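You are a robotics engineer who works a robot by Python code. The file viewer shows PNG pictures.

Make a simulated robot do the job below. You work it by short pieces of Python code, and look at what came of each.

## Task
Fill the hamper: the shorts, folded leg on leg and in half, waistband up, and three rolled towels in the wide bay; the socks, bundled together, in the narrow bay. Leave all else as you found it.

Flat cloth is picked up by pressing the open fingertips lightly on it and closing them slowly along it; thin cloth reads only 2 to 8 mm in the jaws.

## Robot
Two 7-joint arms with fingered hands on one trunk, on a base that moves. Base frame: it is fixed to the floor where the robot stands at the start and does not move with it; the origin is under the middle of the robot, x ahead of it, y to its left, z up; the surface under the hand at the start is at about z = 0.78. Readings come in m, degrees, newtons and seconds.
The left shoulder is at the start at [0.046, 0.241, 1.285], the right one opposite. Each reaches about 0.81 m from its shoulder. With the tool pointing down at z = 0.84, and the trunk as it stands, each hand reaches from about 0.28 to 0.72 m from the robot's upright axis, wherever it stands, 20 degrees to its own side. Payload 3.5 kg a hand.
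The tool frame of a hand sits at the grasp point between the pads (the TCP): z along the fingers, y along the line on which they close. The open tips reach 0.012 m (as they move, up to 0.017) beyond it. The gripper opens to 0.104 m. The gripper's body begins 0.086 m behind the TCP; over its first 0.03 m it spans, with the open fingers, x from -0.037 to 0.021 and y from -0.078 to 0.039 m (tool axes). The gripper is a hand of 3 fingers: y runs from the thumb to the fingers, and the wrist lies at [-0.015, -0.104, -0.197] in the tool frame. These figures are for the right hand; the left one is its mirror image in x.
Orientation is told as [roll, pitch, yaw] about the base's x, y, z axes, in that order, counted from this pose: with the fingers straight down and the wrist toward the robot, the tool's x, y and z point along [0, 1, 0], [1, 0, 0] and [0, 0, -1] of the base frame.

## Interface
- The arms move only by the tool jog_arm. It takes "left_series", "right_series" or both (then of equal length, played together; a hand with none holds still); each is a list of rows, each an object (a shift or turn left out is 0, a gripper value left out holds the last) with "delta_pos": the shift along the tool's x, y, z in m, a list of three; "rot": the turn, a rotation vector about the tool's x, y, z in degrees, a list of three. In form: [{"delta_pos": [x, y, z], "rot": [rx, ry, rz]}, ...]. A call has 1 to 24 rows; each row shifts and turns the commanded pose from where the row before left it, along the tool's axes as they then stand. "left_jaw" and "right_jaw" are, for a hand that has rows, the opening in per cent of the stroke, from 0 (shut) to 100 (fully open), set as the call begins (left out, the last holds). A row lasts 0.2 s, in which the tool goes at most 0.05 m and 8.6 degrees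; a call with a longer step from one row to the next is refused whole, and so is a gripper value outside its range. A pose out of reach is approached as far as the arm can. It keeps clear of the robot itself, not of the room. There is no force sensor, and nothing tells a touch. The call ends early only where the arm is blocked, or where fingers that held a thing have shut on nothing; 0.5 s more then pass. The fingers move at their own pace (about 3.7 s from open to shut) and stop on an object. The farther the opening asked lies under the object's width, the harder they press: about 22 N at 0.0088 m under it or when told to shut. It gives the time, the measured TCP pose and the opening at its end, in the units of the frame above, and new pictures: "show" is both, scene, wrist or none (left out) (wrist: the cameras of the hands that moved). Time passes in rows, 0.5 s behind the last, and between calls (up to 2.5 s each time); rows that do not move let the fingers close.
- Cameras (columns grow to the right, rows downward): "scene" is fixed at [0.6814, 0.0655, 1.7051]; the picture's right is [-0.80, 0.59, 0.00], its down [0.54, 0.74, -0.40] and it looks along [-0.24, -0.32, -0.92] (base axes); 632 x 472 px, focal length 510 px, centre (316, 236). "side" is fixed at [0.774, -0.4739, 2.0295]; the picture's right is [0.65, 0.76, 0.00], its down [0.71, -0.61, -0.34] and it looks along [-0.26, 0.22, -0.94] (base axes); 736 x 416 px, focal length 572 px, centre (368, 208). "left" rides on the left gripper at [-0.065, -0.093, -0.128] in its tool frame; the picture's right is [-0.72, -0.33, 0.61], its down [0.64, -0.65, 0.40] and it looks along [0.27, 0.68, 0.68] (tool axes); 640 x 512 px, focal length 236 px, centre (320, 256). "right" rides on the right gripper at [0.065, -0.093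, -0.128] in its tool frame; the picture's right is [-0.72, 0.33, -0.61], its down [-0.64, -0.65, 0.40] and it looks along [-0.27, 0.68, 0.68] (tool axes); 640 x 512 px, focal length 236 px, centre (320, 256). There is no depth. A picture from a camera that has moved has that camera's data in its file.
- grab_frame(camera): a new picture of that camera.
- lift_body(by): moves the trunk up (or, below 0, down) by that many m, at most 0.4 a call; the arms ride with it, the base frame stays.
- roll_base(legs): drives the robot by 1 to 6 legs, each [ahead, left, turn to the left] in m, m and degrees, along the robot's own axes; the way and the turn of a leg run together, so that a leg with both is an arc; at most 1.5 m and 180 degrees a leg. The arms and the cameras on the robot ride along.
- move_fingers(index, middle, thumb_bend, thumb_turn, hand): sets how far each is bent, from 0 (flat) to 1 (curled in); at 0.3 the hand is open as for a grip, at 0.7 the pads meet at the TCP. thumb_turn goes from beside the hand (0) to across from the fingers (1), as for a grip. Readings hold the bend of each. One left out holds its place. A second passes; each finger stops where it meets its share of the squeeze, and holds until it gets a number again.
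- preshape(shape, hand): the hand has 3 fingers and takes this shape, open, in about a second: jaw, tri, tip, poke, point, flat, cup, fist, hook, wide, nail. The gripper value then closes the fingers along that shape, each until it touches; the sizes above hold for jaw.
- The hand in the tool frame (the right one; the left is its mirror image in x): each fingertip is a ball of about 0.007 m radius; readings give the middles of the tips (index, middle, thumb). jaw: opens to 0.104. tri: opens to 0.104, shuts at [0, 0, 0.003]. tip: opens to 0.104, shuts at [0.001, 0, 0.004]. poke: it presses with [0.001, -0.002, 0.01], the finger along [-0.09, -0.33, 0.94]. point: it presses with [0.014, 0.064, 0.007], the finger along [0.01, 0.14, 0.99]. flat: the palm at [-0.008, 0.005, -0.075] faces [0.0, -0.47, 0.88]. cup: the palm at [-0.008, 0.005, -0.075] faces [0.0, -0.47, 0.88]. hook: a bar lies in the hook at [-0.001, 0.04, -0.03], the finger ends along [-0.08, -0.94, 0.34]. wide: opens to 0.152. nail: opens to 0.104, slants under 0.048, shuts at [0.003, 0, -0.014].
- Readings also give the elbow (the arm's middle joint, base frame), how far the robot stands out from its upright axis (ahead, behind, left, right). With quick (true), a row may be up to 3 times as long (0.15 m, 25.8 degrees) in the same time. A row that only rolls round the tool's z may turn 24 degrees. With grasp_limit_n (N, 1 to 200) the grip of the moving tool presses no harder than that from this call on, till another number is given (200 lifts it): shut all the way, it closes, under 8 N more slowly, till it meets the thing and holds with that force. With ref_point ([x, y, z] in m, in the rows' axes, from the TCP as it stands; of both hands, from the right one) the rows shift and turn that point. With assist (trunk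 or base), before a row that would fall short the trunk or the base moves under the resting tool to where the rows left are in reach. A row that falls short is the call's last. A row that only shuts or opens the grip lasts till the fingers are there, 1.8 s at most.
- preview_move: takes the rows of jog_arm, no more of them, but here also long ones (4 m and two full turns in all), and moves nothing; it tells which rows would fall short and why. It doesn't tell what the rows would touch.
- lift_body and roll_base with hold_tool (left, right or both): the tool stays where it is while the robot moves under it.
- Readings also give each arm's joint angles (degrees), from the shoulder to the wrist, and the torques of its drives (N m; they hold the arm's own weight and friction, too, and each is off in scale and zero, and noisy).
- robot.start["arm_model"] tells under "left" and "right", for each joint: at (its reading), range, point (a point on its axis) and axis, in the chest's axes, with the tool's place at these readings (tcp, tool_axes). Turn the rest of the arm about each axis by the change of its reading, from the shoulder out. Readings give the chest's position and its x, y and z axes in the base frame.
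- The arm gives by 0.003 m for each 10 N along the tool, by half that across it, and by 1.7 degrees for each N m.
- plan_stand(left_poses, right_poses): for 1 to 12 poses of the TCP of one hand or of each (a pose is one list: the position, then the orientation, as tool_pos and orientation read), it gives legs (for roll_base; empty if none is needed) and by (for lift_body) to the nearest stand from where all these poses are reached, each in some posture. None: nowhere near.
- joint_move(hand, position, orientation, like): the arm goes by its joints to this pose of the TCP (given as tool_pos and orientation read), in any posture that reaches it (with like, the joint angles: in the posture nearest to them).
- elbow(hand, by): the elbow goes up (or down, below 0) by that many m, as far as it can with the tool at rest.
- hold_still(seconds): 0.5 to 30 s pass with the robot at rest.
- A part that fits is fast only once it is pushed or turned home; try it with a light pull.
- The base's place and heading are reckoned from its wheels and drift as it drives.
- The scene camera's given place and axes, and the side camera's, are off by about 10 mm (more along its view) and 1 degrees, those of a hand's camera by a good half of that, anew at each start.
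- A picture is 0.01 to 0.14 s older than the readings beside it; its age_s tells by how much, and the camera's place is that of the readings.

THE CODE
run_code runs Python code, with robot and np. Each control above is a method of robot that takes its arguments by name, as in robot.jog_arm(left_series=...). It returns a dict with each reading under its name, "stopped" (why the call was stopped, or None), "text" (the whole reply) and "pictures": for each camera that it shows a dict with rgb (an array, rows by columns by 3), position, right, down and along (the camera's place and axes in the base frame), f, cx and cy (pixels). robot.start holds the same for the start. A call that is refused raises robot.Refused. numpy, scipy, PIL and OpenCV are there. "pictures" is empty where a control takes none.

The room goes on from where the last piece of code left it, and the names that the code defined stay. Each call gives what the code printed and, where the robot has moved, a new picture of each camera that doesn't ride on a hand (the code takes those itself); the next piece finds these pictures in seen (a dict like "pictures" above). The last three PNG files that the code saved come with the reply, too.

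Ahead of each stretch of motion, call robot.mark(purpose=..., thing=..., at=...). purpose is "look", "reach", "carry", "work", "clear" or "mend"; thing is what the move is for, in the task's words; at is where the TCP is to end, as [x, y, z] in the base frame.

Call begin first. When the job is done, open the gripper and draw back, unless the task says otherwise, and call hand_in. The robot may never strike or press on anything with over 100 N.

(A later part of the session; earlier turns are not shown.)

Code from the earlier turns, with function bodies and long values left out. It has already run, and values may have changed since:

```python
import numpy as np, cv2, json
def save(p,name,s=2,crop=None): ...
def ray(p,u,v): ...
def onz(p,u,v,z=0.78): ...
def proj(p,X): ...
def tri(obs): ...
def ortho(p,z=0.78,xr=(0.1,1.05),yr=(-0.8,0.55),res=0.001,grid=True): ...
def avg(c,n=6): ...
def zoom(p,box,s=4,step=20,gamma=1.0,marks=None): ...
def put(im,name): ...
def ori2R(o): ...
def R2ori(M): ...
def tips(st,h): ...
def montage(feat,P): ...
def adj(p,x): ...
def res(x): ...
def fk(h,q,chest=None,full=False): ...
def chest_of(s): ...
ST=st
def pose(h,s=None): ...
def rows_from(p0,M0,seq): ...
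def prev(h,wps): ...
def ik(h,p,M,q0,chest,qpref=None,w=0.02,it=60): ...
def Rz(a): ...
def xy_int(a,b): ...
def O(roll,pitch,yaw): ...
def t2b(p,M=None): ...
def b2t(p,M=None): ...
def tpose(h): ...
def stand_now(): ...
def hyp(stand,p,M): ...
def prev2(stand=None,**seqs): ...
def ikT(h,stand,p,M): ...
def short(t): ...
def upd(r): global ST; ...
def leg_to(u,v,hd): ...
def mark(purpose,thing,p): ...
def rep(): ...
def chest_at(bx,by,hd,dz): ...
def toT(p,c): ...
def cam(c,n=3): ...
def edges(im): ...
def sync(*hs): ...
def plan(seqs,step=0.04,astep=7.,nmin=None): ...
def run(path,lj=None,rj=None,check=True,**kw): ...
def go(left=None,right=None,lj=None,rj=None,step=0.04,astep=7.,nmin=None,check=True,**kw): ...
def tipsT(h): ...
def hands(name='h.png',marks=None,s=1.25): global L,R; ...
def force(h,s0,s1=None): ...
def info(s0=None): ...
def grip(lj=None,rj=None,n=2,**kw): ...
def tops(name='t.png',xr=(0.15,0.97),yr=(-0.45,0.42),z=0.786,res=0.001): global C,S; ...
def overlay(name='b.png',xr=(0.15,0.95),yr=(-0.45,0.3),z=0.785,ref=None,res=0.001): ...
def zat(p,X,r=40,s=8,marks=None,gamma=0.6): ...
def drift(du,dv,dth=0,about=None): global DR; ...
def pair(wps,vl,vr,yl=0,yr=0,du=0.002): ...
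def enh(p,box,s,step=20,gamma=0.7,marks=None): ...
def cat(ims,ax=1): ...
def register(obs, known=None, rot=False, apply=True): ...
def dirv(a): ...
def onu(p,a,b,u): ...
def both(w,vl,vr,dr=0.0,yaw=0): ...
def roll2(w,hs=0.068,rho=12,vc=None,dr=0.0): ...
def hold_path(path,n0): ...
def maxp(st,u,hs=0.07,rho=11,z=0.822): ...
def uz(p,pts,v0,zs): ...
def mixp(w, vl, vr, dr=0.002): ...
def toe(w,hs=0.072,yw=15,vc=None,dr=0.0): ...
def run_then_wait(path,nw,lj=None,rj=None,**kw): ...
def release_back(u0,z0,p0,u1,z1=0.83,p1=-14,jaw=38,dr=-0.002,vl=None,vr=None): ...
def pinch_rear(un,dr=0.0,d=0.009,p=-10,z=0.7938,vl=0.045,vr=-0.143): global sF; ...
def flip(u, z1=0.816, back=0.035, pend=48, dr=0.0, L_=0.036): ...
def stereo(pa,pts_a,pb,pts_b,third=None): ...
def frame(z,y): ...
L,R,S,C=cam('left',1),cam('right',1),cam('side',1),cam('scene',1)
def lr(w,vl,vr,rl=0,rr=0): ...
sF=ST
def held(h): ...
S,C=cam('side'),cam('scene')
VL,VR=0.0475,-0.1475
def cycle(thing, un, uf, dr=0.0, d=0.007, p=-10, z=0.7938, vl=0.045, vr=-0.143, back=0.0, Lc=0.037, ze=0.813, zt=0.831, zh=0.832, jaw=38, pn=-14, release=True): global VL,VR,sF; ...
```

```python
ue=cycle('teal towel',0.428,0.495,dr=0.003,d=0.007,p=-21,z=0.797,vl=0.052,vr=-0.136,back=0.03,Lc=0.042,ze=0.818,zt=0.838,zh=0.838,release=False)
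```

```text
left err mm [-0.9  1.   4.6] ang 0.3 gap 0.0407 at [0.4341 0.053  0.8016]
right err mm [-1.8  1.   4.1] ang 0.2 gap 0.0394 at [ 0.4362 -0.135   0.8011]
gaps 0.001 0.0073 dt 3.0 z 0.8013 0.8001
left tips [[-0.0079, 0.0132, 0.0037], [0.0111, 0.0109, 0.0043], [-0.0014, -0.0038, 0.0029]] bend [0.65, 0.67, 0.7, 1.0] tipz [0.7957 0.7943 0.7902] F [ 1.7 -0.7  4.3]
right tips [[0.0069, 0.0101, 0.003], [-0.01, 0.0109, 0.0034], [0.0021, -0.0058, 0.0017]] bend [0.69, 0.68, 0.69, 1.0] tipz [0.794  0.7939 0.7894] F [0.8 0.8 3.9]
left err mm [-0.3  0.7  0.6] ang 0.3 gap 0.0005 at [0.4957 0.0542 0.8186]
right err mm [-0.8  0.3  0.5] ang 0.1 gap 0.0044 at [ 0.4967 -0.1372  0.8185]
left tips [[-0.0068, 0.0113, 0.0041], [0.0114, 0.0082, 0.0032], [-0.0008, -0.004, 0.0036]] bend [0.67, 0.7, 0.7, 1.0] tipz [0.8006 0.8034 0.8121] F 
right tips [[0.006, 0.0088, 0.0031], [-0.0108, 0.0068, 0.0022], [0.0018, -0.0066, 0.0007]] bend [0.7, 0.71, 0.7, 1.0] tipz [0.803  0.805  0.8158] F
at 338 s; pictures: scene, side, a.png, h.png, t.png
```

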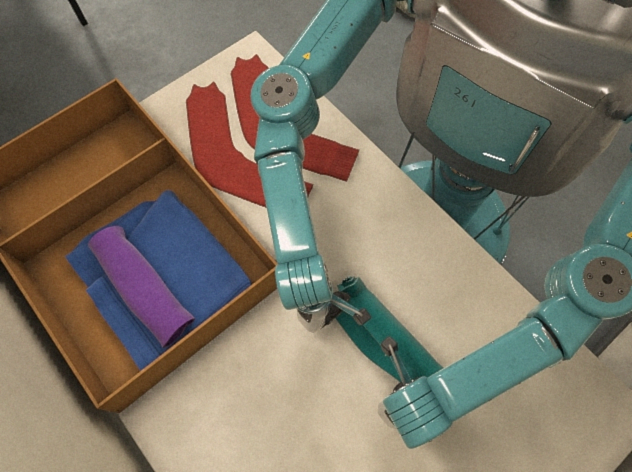

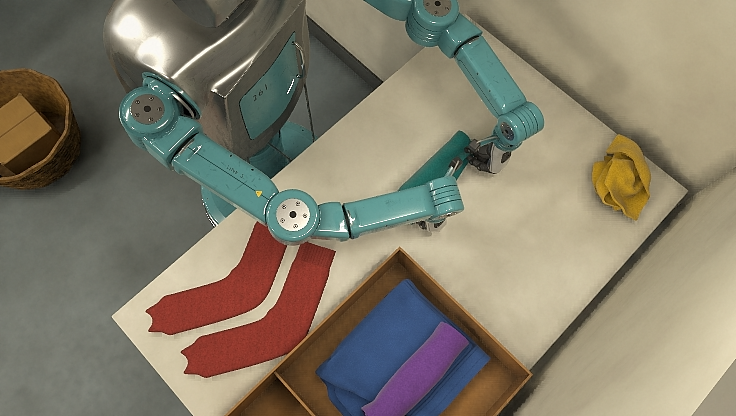

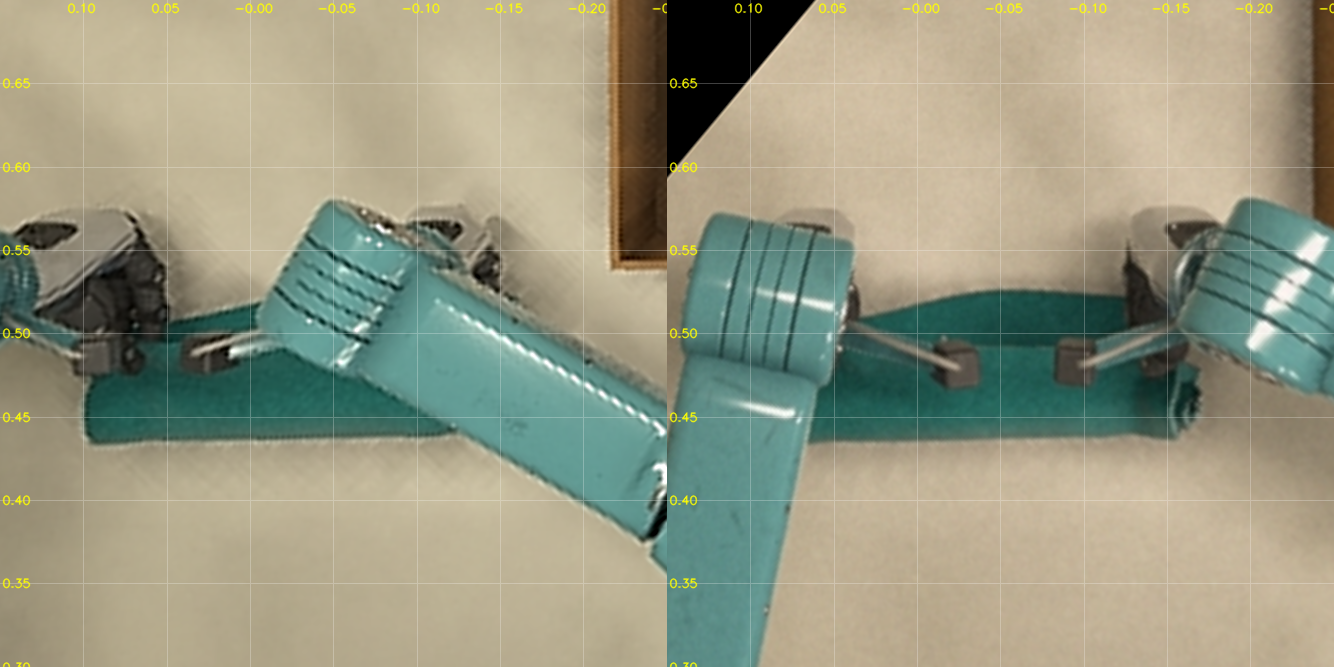

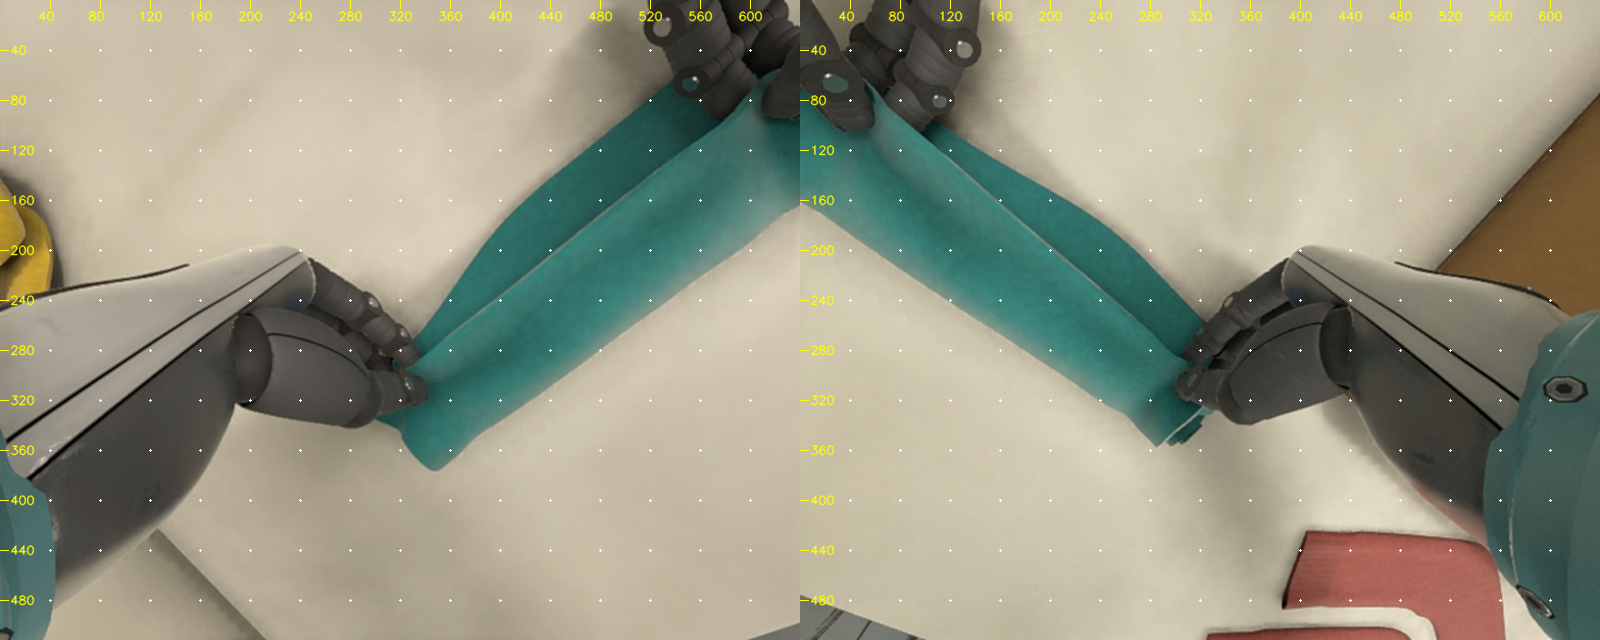

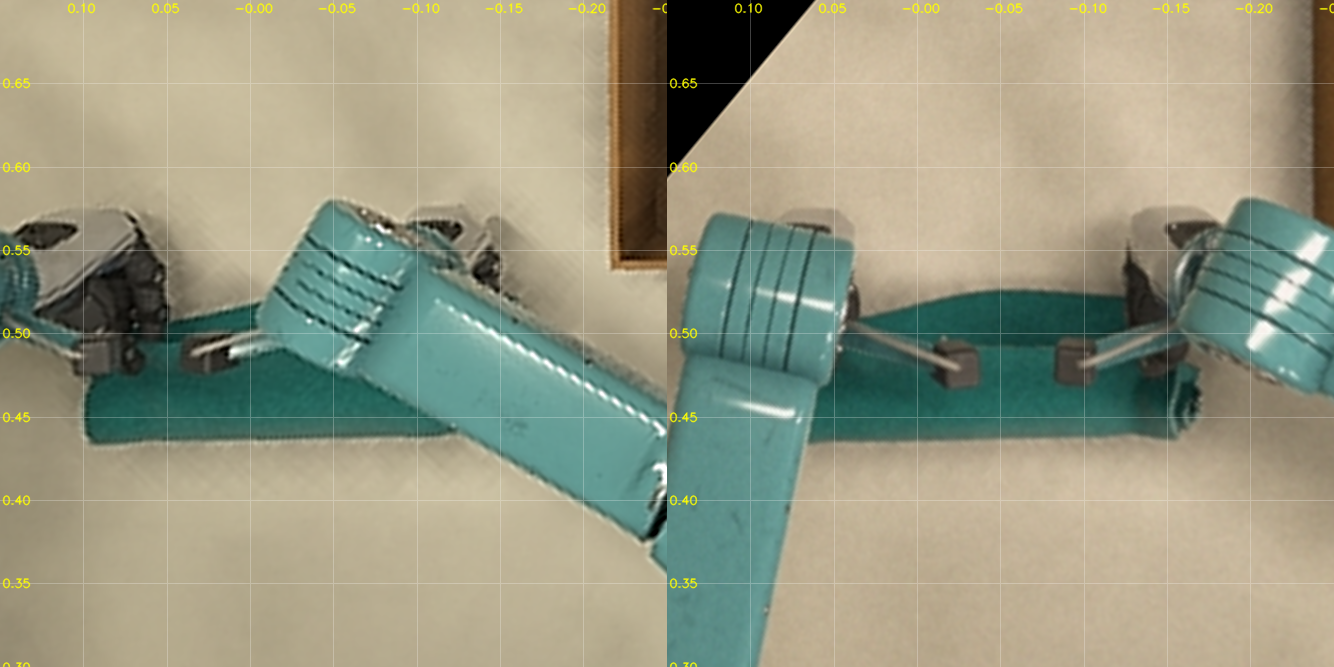

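```python
go(left=[([0.499,VL,0.816],O(0,44,0))],right=[([0.508,VR,0.816],O(0,44,0))],step=0.008)
mark('reach','teal towel',[0.48,-0.042,0.845])
a=both([(0.502,0.825,41),(0.513,0.840,30),(0.503,0.851,12)],VL,VR,dr=0.009);b=both([(0.478,0.848,-9)],0.052,-0.136,dr=0.005)
go(left=a['left']+b['left'],right=a['right']+b['right'],lj=86,rj=86,step=[0.0035,0.009,0.015,0.02],astep=7)
hands('h.png');tops('t.png',xr=(0.3,0.7),yr=(-0.25,0.15),res=0.0006)
put(zat(S,[0.48,-0.16,0.8],30,14),'a.png')
```

```text
left err mm [0.1 1.1 1. ] ang 0.3 gap 0.0005 at [0.4991 0.0546 0.817 ]
right err mm [-0.7  0.5  0.8] ang 0.1 gap 0.0044 at [ 0.5073 -0.137   0.8168]
left err mm [-0.2  1.5  0.6] ang 0.1 gap 0.0875 at [0.4778 0.0535 0.8486]
right err mm [-0.8  0.2  0.1] ang 0.2 gap 0.0883 at [ 0.4822 -0.1358  0.8481]
at 342 s; pictures: scene, side, h.png, t.png, a.png
```

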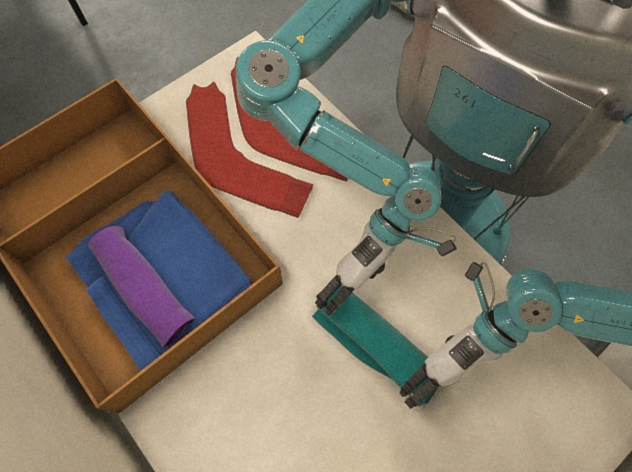

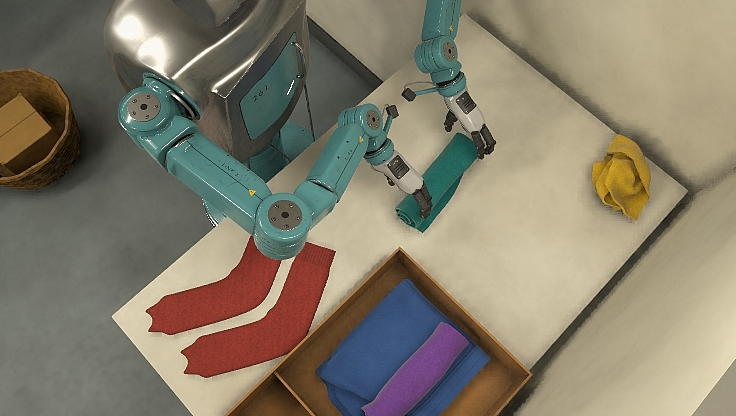

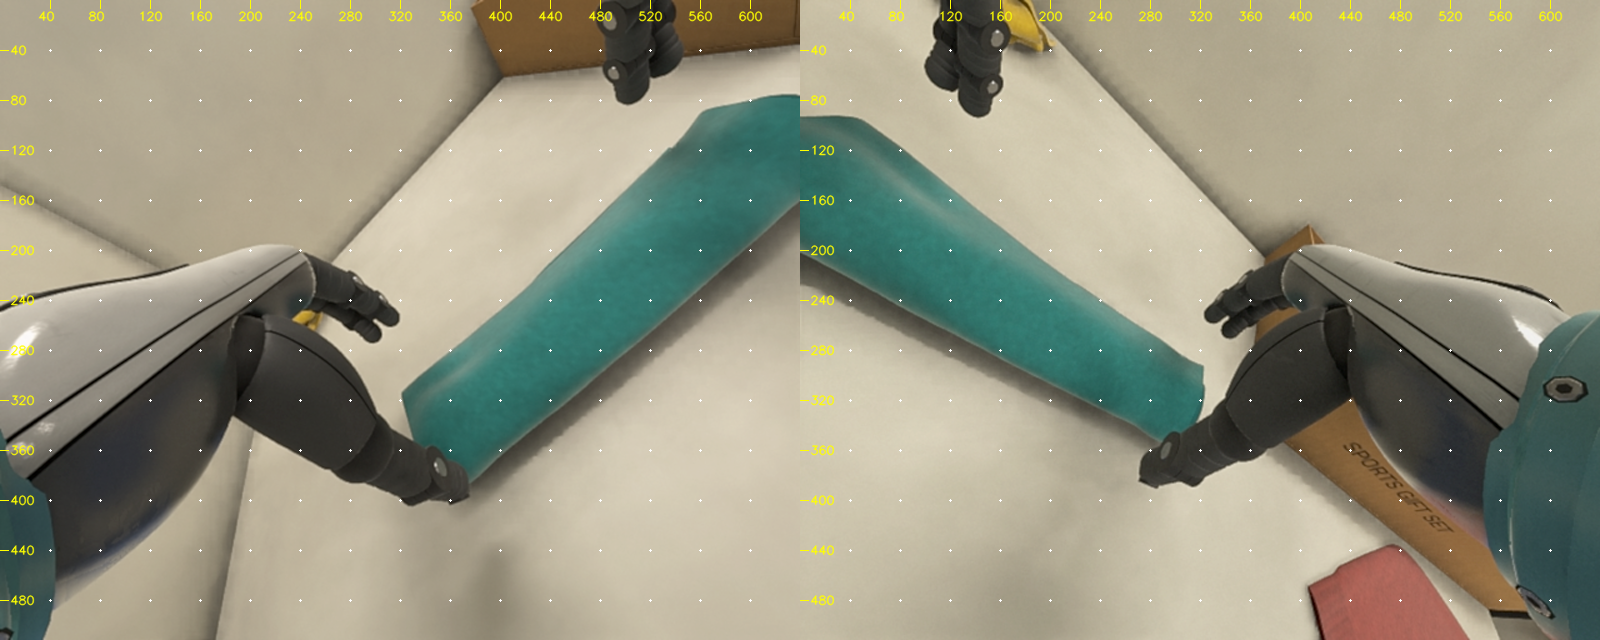

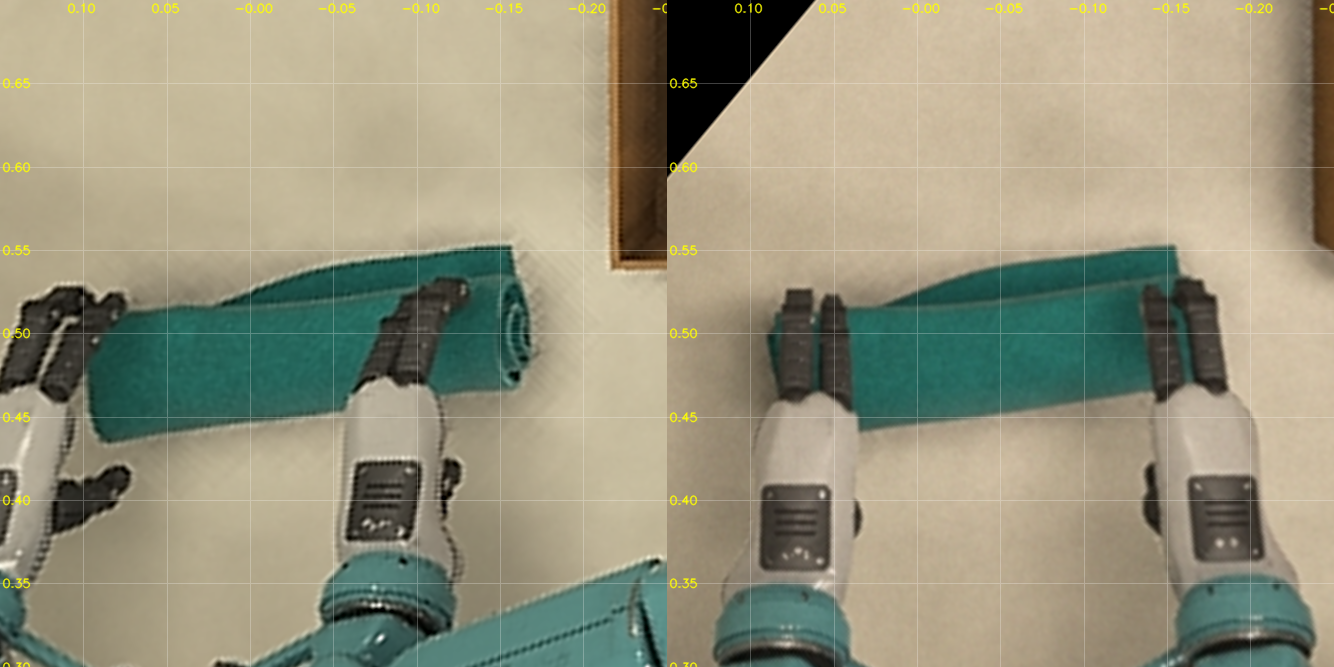

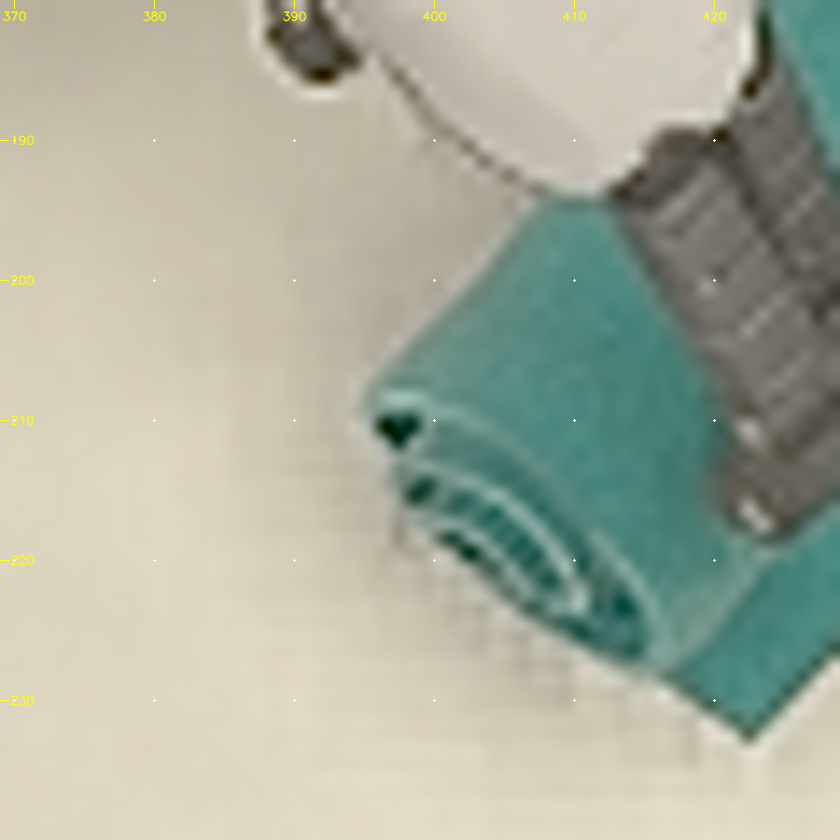

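```python
mark('reach','teal towel',[0.49,-0.04,0.802])
sF=ST
gl=np.array([0.4795,0.054]);gr=np.array([0.502,-0.132]);Y=6.5
go(left=[([*gl,0.835],O(0,-10,Y)),([*gl,0.8012],O(0,-10,Y))],right=[([*gr,0.835],O(0,-10,Y)),([*gr,0.8012],O(0,-10,Y))],step=[0.012,0.009]);info(sF)
grip(20,20,n=2);info(sF)
hands('a.png')
mark('carry','teal towel',[0.69,-0.40,0.83])
a=both([(0.505,0.96,-12)],0.054,-0.1335)
go(left=[([*gl,0.83],O(0,-10,Y)),([0.495,0.054,0.96],O(0,-10,Y))],right=[([*gr,0.83],O(0,-10,Y)),([0.5175,-0.132,0.96],O(0,-10,Y))],step=[0.015,0.035]);info()
hands('h.png');S,C=cam('side'),cam('scene')
put(cat([enh(S,(370,110,540,260),4.5),enh(C,(260,250,460,450),3.4)]),'b.png')
```

```text
left err mm [-0.2  1.4  0.1] ang 0.2 gap 0.0875 at [0.4793 0.0554 0.8013]
right err mm [-0.3  0.6 -0. ] ang 0.3 gap 0.0883 at [ 0.5017 -0.1314  0.8012]
left tips [[-0.0058, 0.0506, 0.0039], [0.0114, 0.0505, 0.0037], [0.0, -0.0519, 0.004]] bend [0.36, 0.36, 0.36, 0.98] tipz [0.7993 0.7994 0.7813] F [ 2.8 -0.7 -2.3]
right tips [[0.0057, 0.0518, 0.004], [-0.0116, 0.0516, 0.0042], [0.0005, -0.0528, 0.0033]] bend [0.36, 0.35, 0.36, 0.98] tipz [0.7995 0.7993 0.7815] F [ 0.7  0.1 -1.2]
gaps 0.0192 0.0184 dt 2.2 z 0.8024 0.8016
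left tips [[-0.0064, 0.0138, 0.0027], [0.0115, 0.0134, 0.0041], [-0.0016, -0.0139, 0.002]] bend [0.65, 0.65, 0.62, 1.0] tipz [0.7952 0.7936 0.791 ] F [ 3.  -1.3 -1.6]
right tips [[0.006, 0.0138, 0.003], [-0.0111, 0.0143, 0.0035], [-0.0003, -0.0162, 0.0023]] bend [0.65, 0.65, 0.63, 1.0] tipz [0.7941 0.7937 0.7894] F [-0.1  0.8  0.4]
left err mm [-1.3  1.7  0.5] ang 0.2 gap 0.0167 at [0.4937 0.0557 0.9605]
right err mm [-0.7  0.1  0.4] ang 0.2 gap 0.016 at [ 0.5168 -0.1319  0.9604]
left tips [[-0.006, 0.0151, 0.0044], [0.0113, 0.0157, 0.0031], [0.0002, -0.0177, 0.0027]] bend [0.64, 0.64, 0.63, 1.0] tipz [0.9518 0.9531 0.9478] F 
right tips [[0.0068, 0.0146, 0.0049], [-0.011, 0.0149, 0.0042], [-0.0002, -0.0182, 0.0033]] bend [0.63, 0.65, 0.63, 1.0] tipz [0.9511 0.9519 0.947 ] F
at 349 s; pictures: scene, side, a.png, h.png, b.png
```

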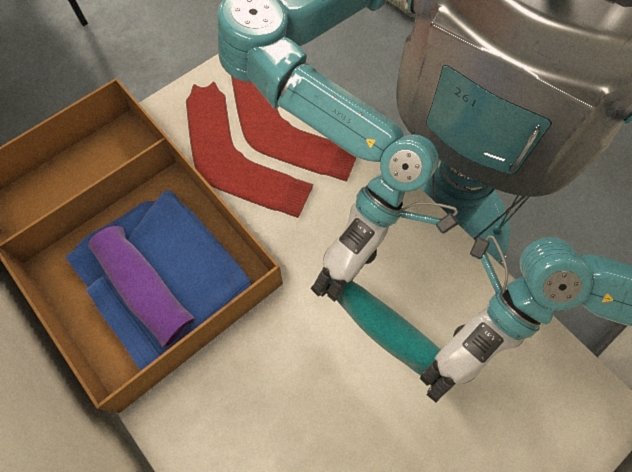

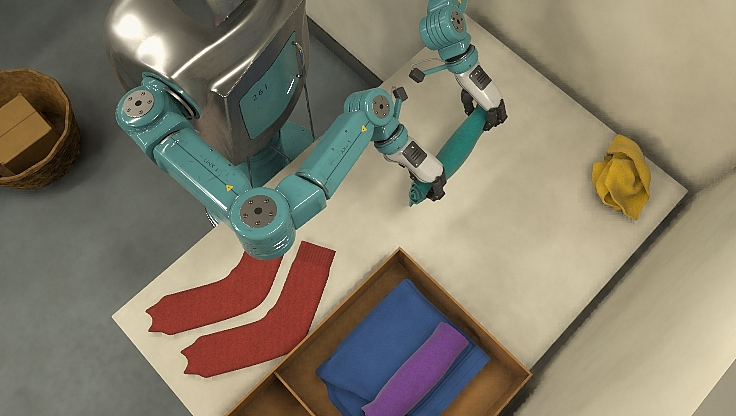

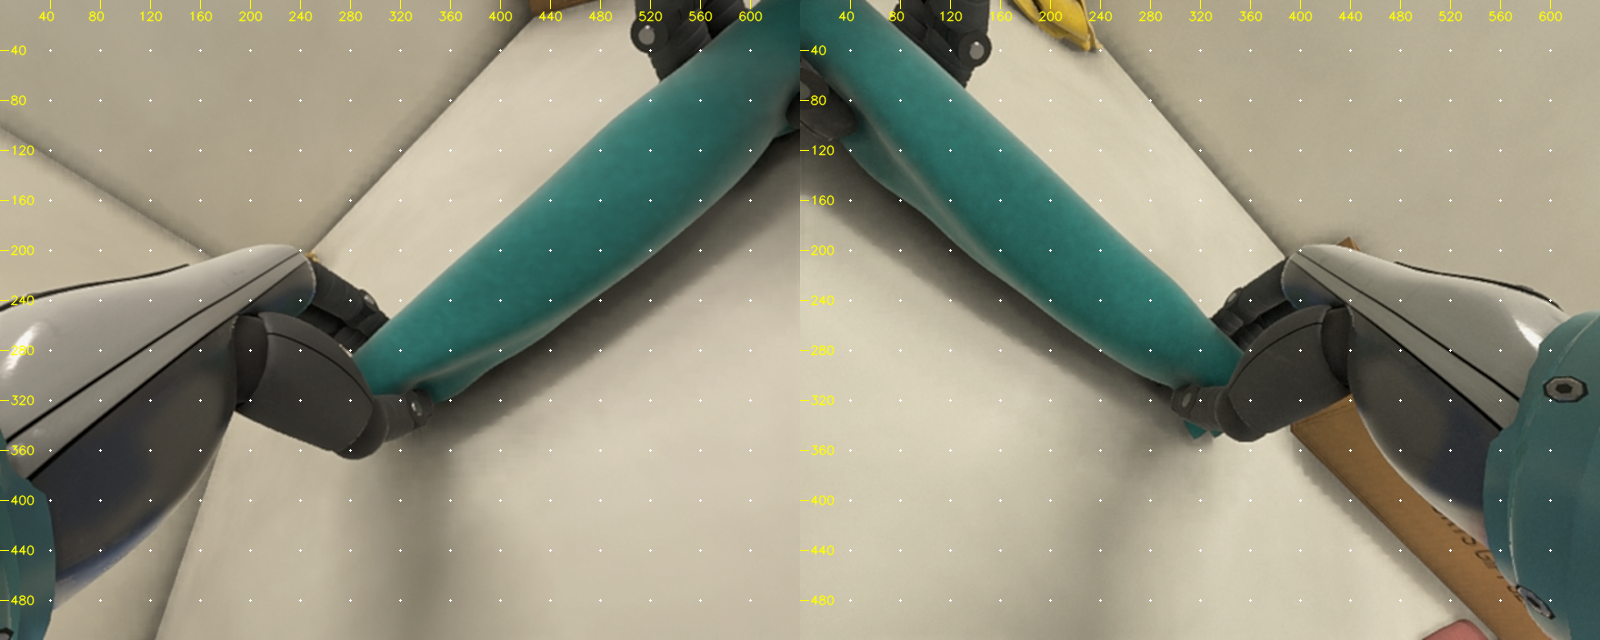

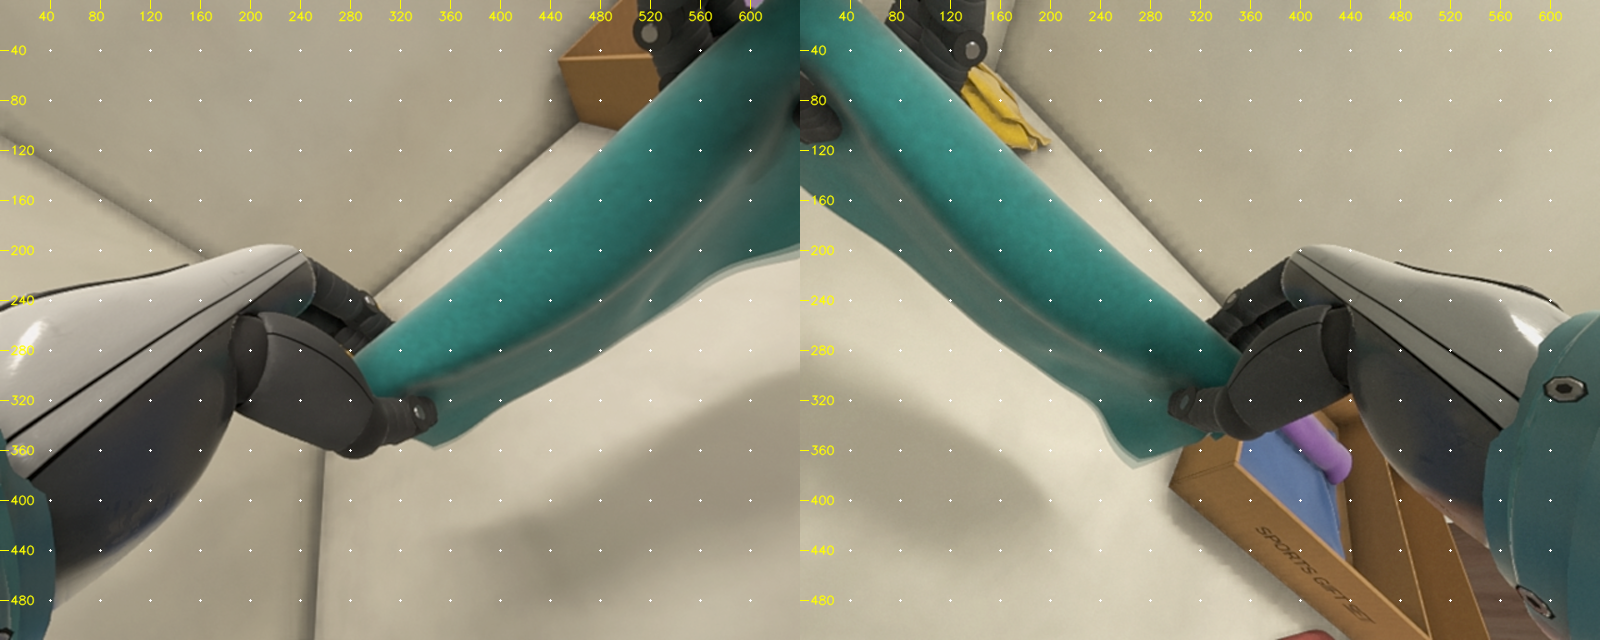

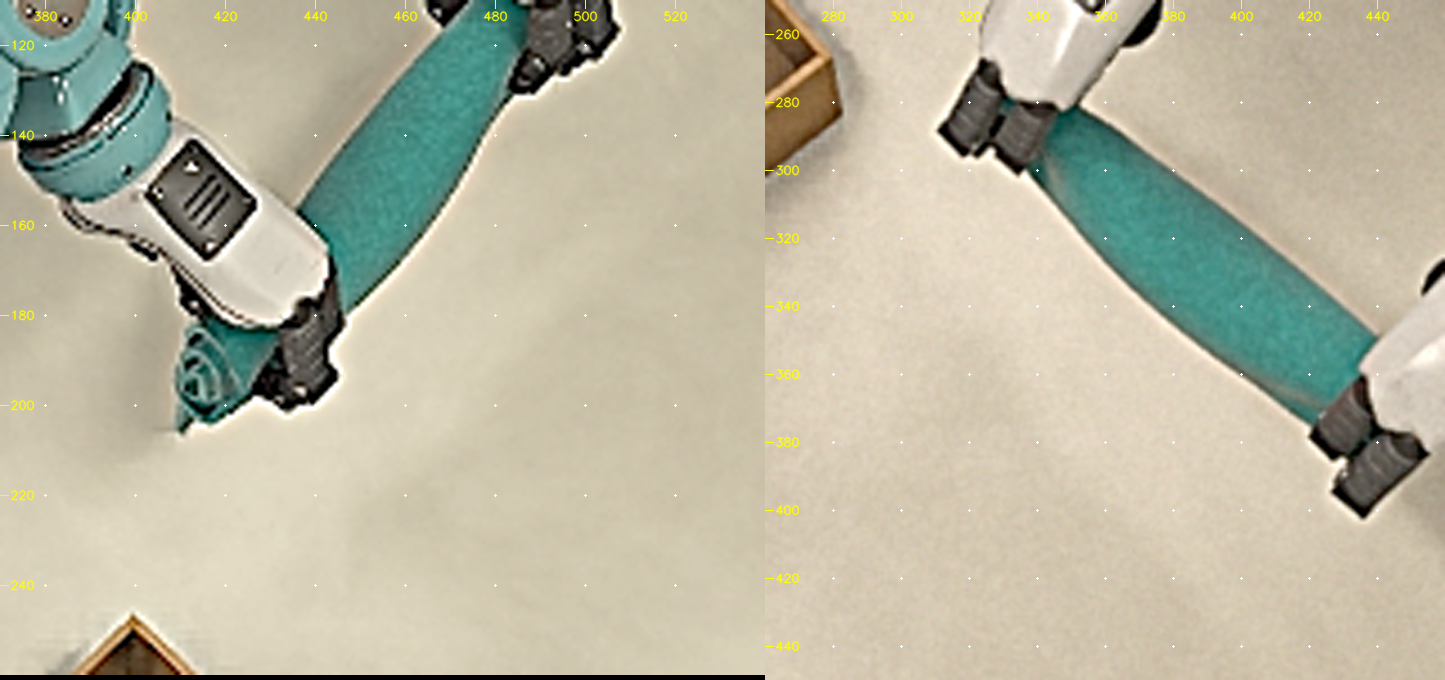

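```python
go(left=[([0.50,0.054,0.985],O(0,-8,Y))],right=[([0.5225,-0.132,0.985],O(0,-8,Y))],step=0.025)
r=upd(robot.roll_base(legs=[leg_to(0.033,-0.28,-7.5)]));sync()
VL,VR=-0.305,-0.4925
go(**both([(0.69,0.975,-3),(0.716,0.905,0)],VL,VR),step=[0.035,0.025])
rep()
hands('h.png');tops('t.png',xr=(0.5,0.97),yr=(-0.75,-0.15),z=0.88,res=0.0007)
```

```text
left err mm [-1.   1.4  0.5] ang 0.2 gap 0.0166 at [0.499  0.0554 0.9855]
right err mm [-1.1  0.3  0.1] ang 0.3 gap 0.0158 at [ 0.5214 -0.1317  0.9851]
left err mm [-0.4  0.7  0.7] ang 0.2 gap 0.0166 at [ 0.7156 -0.3043  0.9057]
right err mm [-0.4  1.   1. ] ang 0.1 gap 0.0158 at [ 0.7156 -0.4915  0.906 ]
left [ 0.7156 -0.3043  0.9057] [-0.1 -0.2  0.1] gap 0.0166 q [95.8, 13.2, -85.3, 68.8, 50.0, -74.9, 67.1] elbow [ 0.46 -0.05  1.1 ]
right [ 0.7156 -0.4915  0.906 ] [-0.1 -0.  -0. ] gap 0.0158 q [100.8, 20.8, -93.8, 65.5, 65.6, -58.0, 45.5] elbow [ 0.37 -0.65  1.12]
stand [ 0.036 -0.288 -7.445 -0.156] t 354.0
at 356 s; pictures: scene, side, h.png, t.png
```

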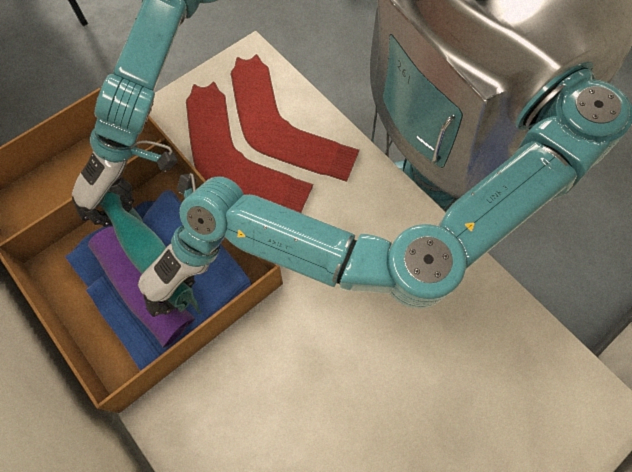

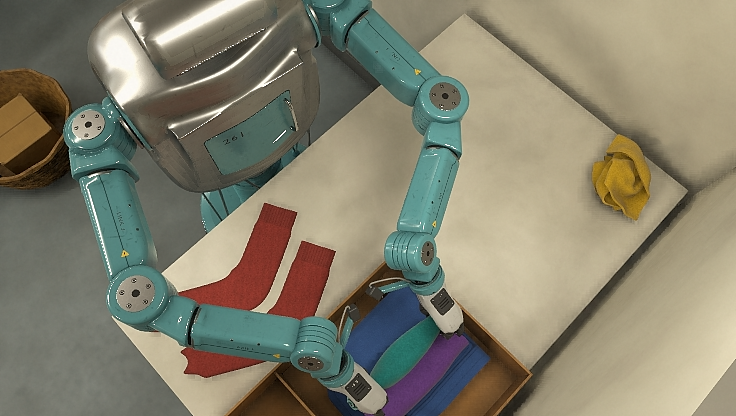

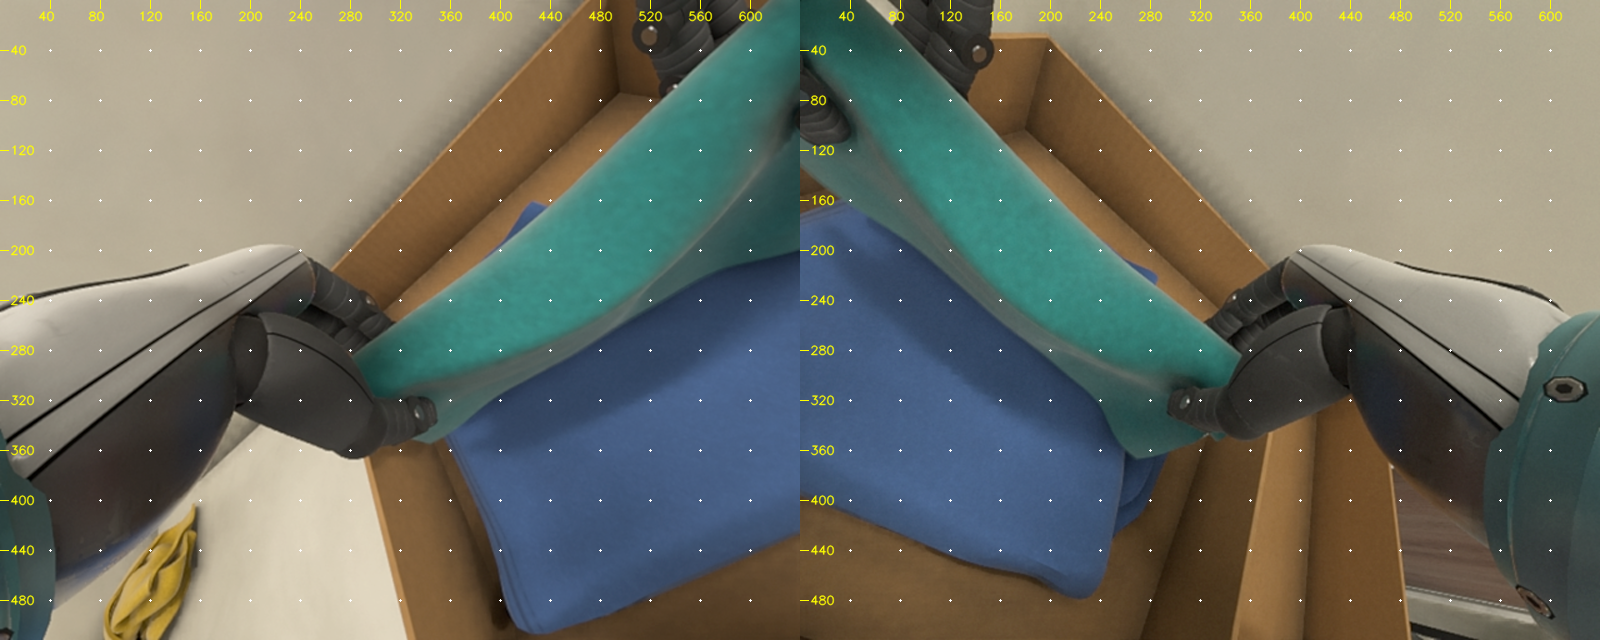

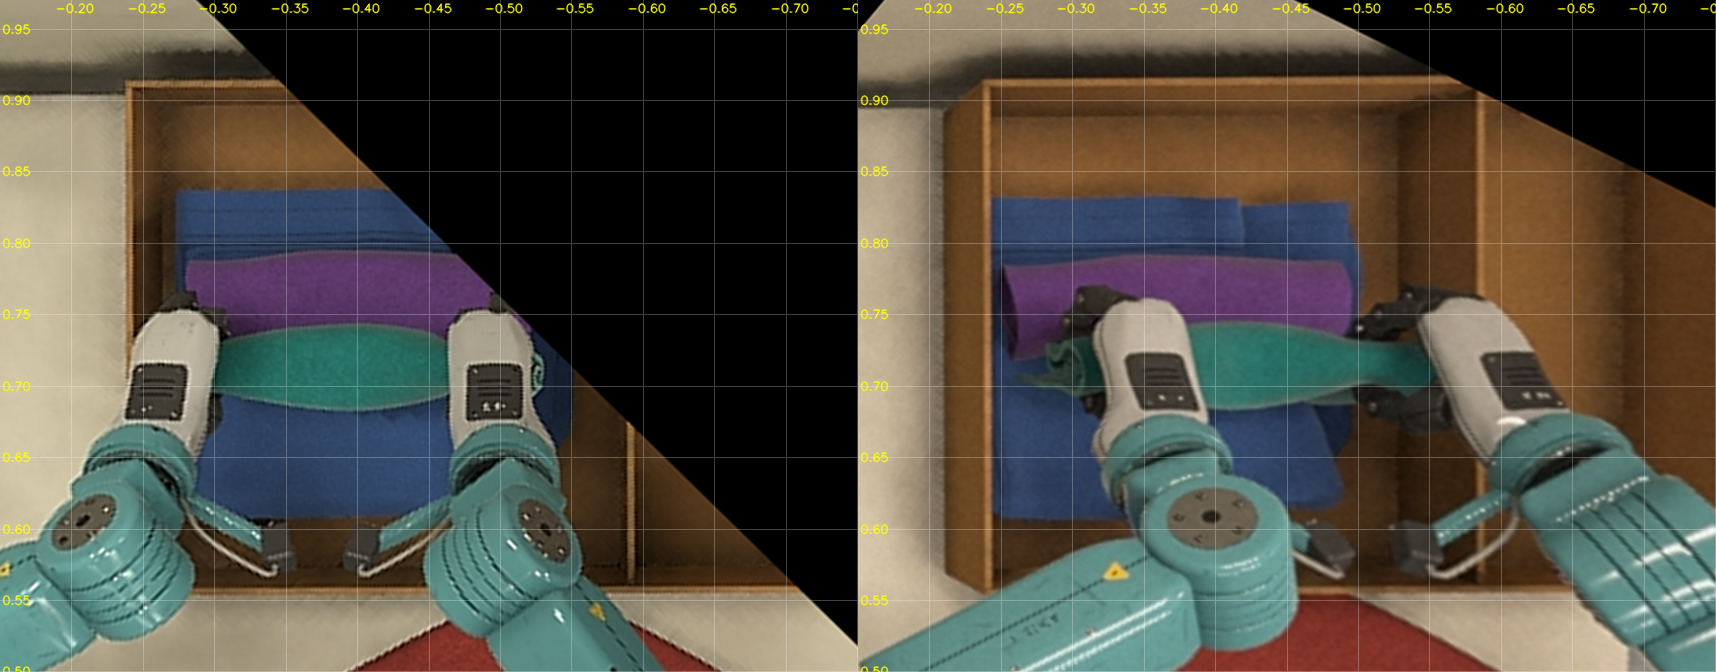

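```python
c=proj(C,[0.705,-0.258,0.88]);print(c,tri([(L,345,353),(C,*c)]))
zs=[0.82,0.83,0.84,0.85,0.86]
print([onz(R,270,366,z).round(3) for z in zs])
print(uz(L,[(400,317),(460,283),(520,248),(580,215),(635,201)],-0.40,zs),uz(R,[(10,140),(80,197),(140,240),(200,287),(240,322)],-0.40,zs))
put(zat(C,[0.71,-0.28,0.87],40,10),'a.png')
```

```text
[200.94627597 313.33165409] (array([ 0.7064827 , -0.27144047,  0.84238371]), [0.0009, 0.0009])
[array([ 0.687, -0.517,  0.82 ]), array([ 0.684, -0.513,  0.83 ]), array([ 0.681, -0.508,  0.84 ]), array([ 0.678, -0.504,  0.85 ]), array([ 0.675, -0.5  ,  0.86 ])]
[0.708  0.7041 0.7002 0.6963 0.6924] [0.7101 0.706  0.7019 0.6977 0.6936]
at 356 s; pictures: a.png
```

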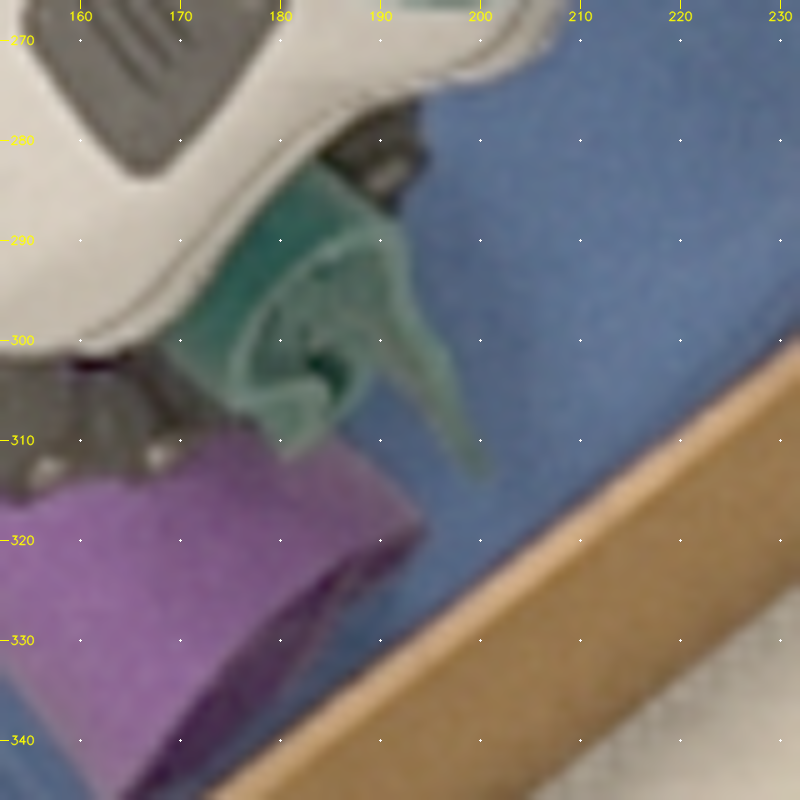

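```python
sF=ST
go(**both([(0.727,0.882,0),(0.70,0.872,-2),(0.678,0.851,-3),(0.668,0.833,0),(0.678,0.830,9),(0.689,0.830,16)],VL,VR),step=0.012,astep=7);info(sF)
hands('h.png');S,C=cam('side'),cam('scene')
put(cat([enh(S,(330,280,500,416),4.5),enh(C,(70,170,250,360),3.6)]),'b.png')
```

```text
left err mm [-1.2  0.5  0.6] ang 0.2 gap 0.0166 at [ 0.6878 -0.3045  0.8306]
right err mm [-0.7  1.   1.2] ang 0.2 gap 0.0158 at [ 0.6883 -0.4915  0.8312]
left tips [[-0.006, 0.0151, 0.0044], [0.0107, 0.0146, 0.0037], [-0.0008, -0.0181, 0.003]] bend [0.64, 0.65, 0.63, 1.0] tipz [0.8152 0.816  0.8257] F [ 1.  -0.1 -0.5]
right tips [[0.0068, 0.0146, 0.0049], [-0.011, 0.0149, 0.0042], [0.0007, -0.0185, 0.0043]] bend [0.63, 0.65, 0.63, 1.0] tipz [0.8154 0.816  0.8252] F [ 0.3 -0.5  0.4]
at 359 s; pictures: scene, side, h.png, b.png
```

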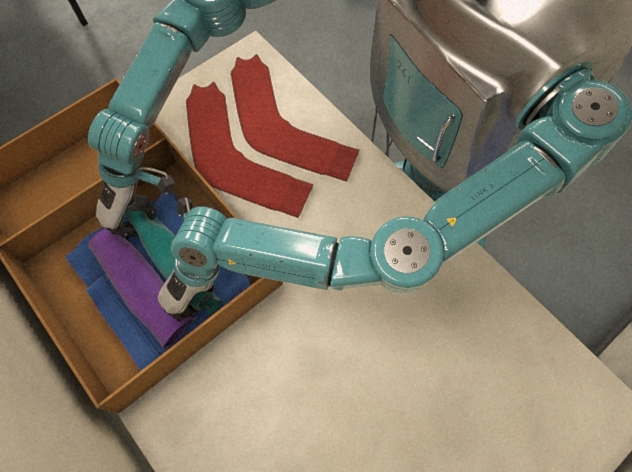

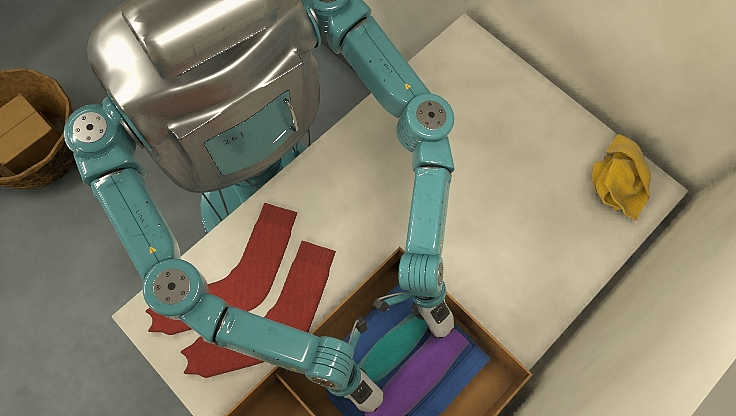

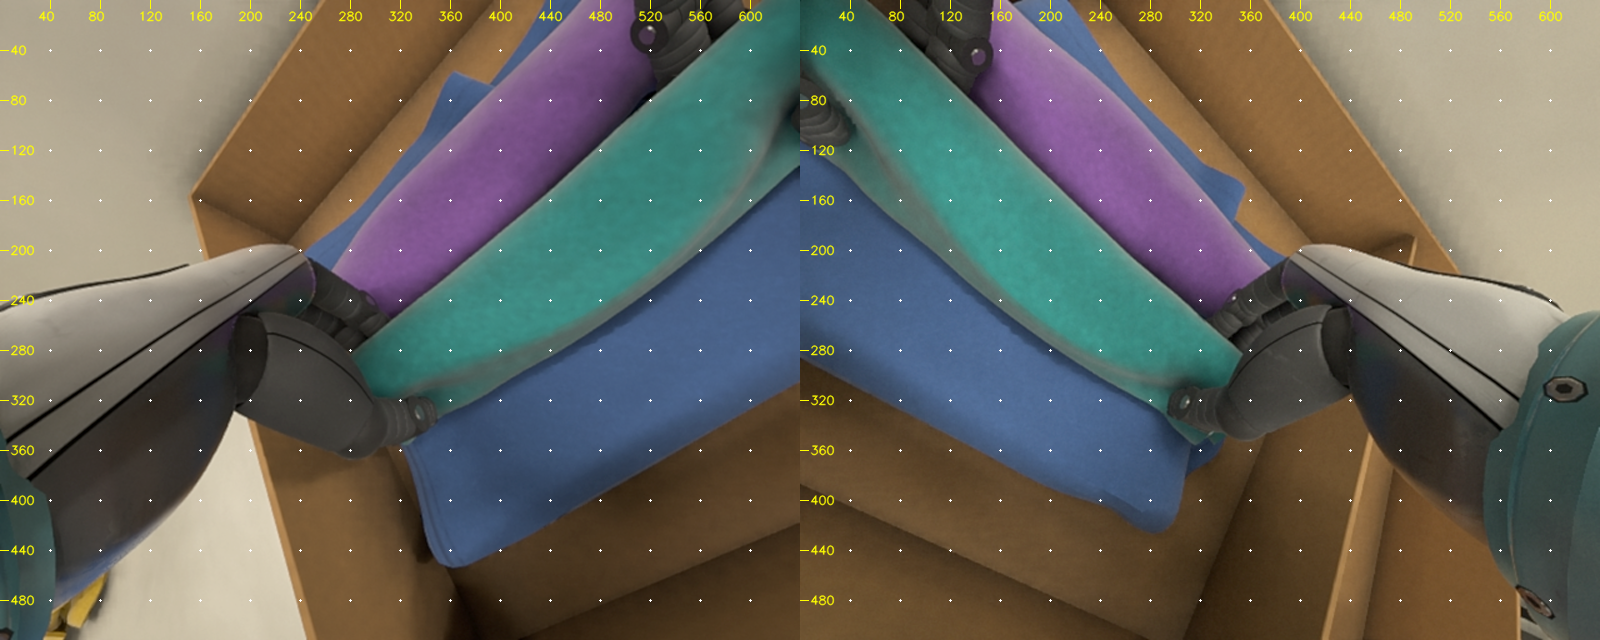

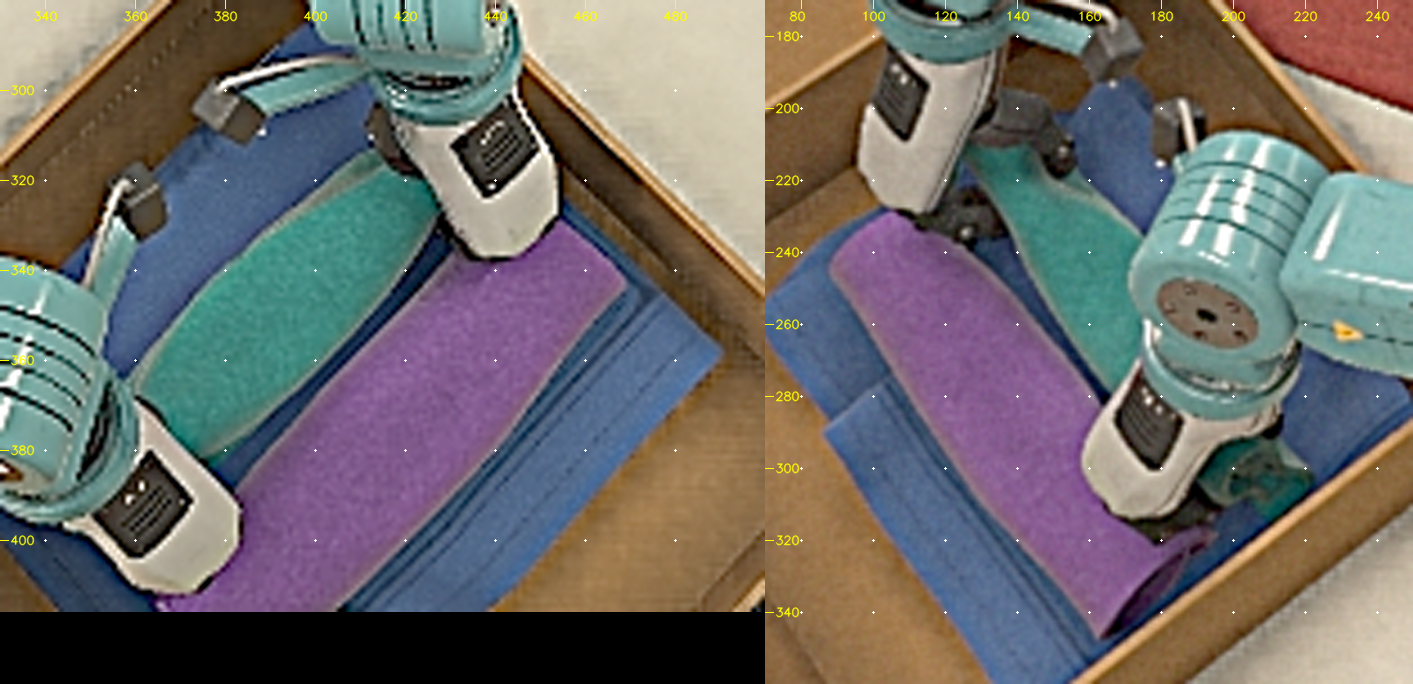

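```python
mark('clear','teal towel',[0.68,-0.40,0.93])
go(**both([(0.689,0.834,13),(0.688,0.844,7),(0.686,0.865,2),(0.68,0.93,-8)],VL,VR),lj=58,rj=58,step=[0.0014,0.0028,0.01,0.03])
hands('h.png');tops('t.png',xr=(0.5,0.97),yr=(-0.75,-0.15),z=0.825,res=0.0007)
```

```text
left err mm [-0.6  1.1  0.8] ang 0.3 gap 0.0617 at [ 0.6794 -0.3039  0.9308]
right err mm [-0.8  0.9  0.7] ang 0.3 gap 0.0589 at [ 0.6792 -0.4916  0.9307]
at 362 s; pictures: scene, side, h.png, t.png
```

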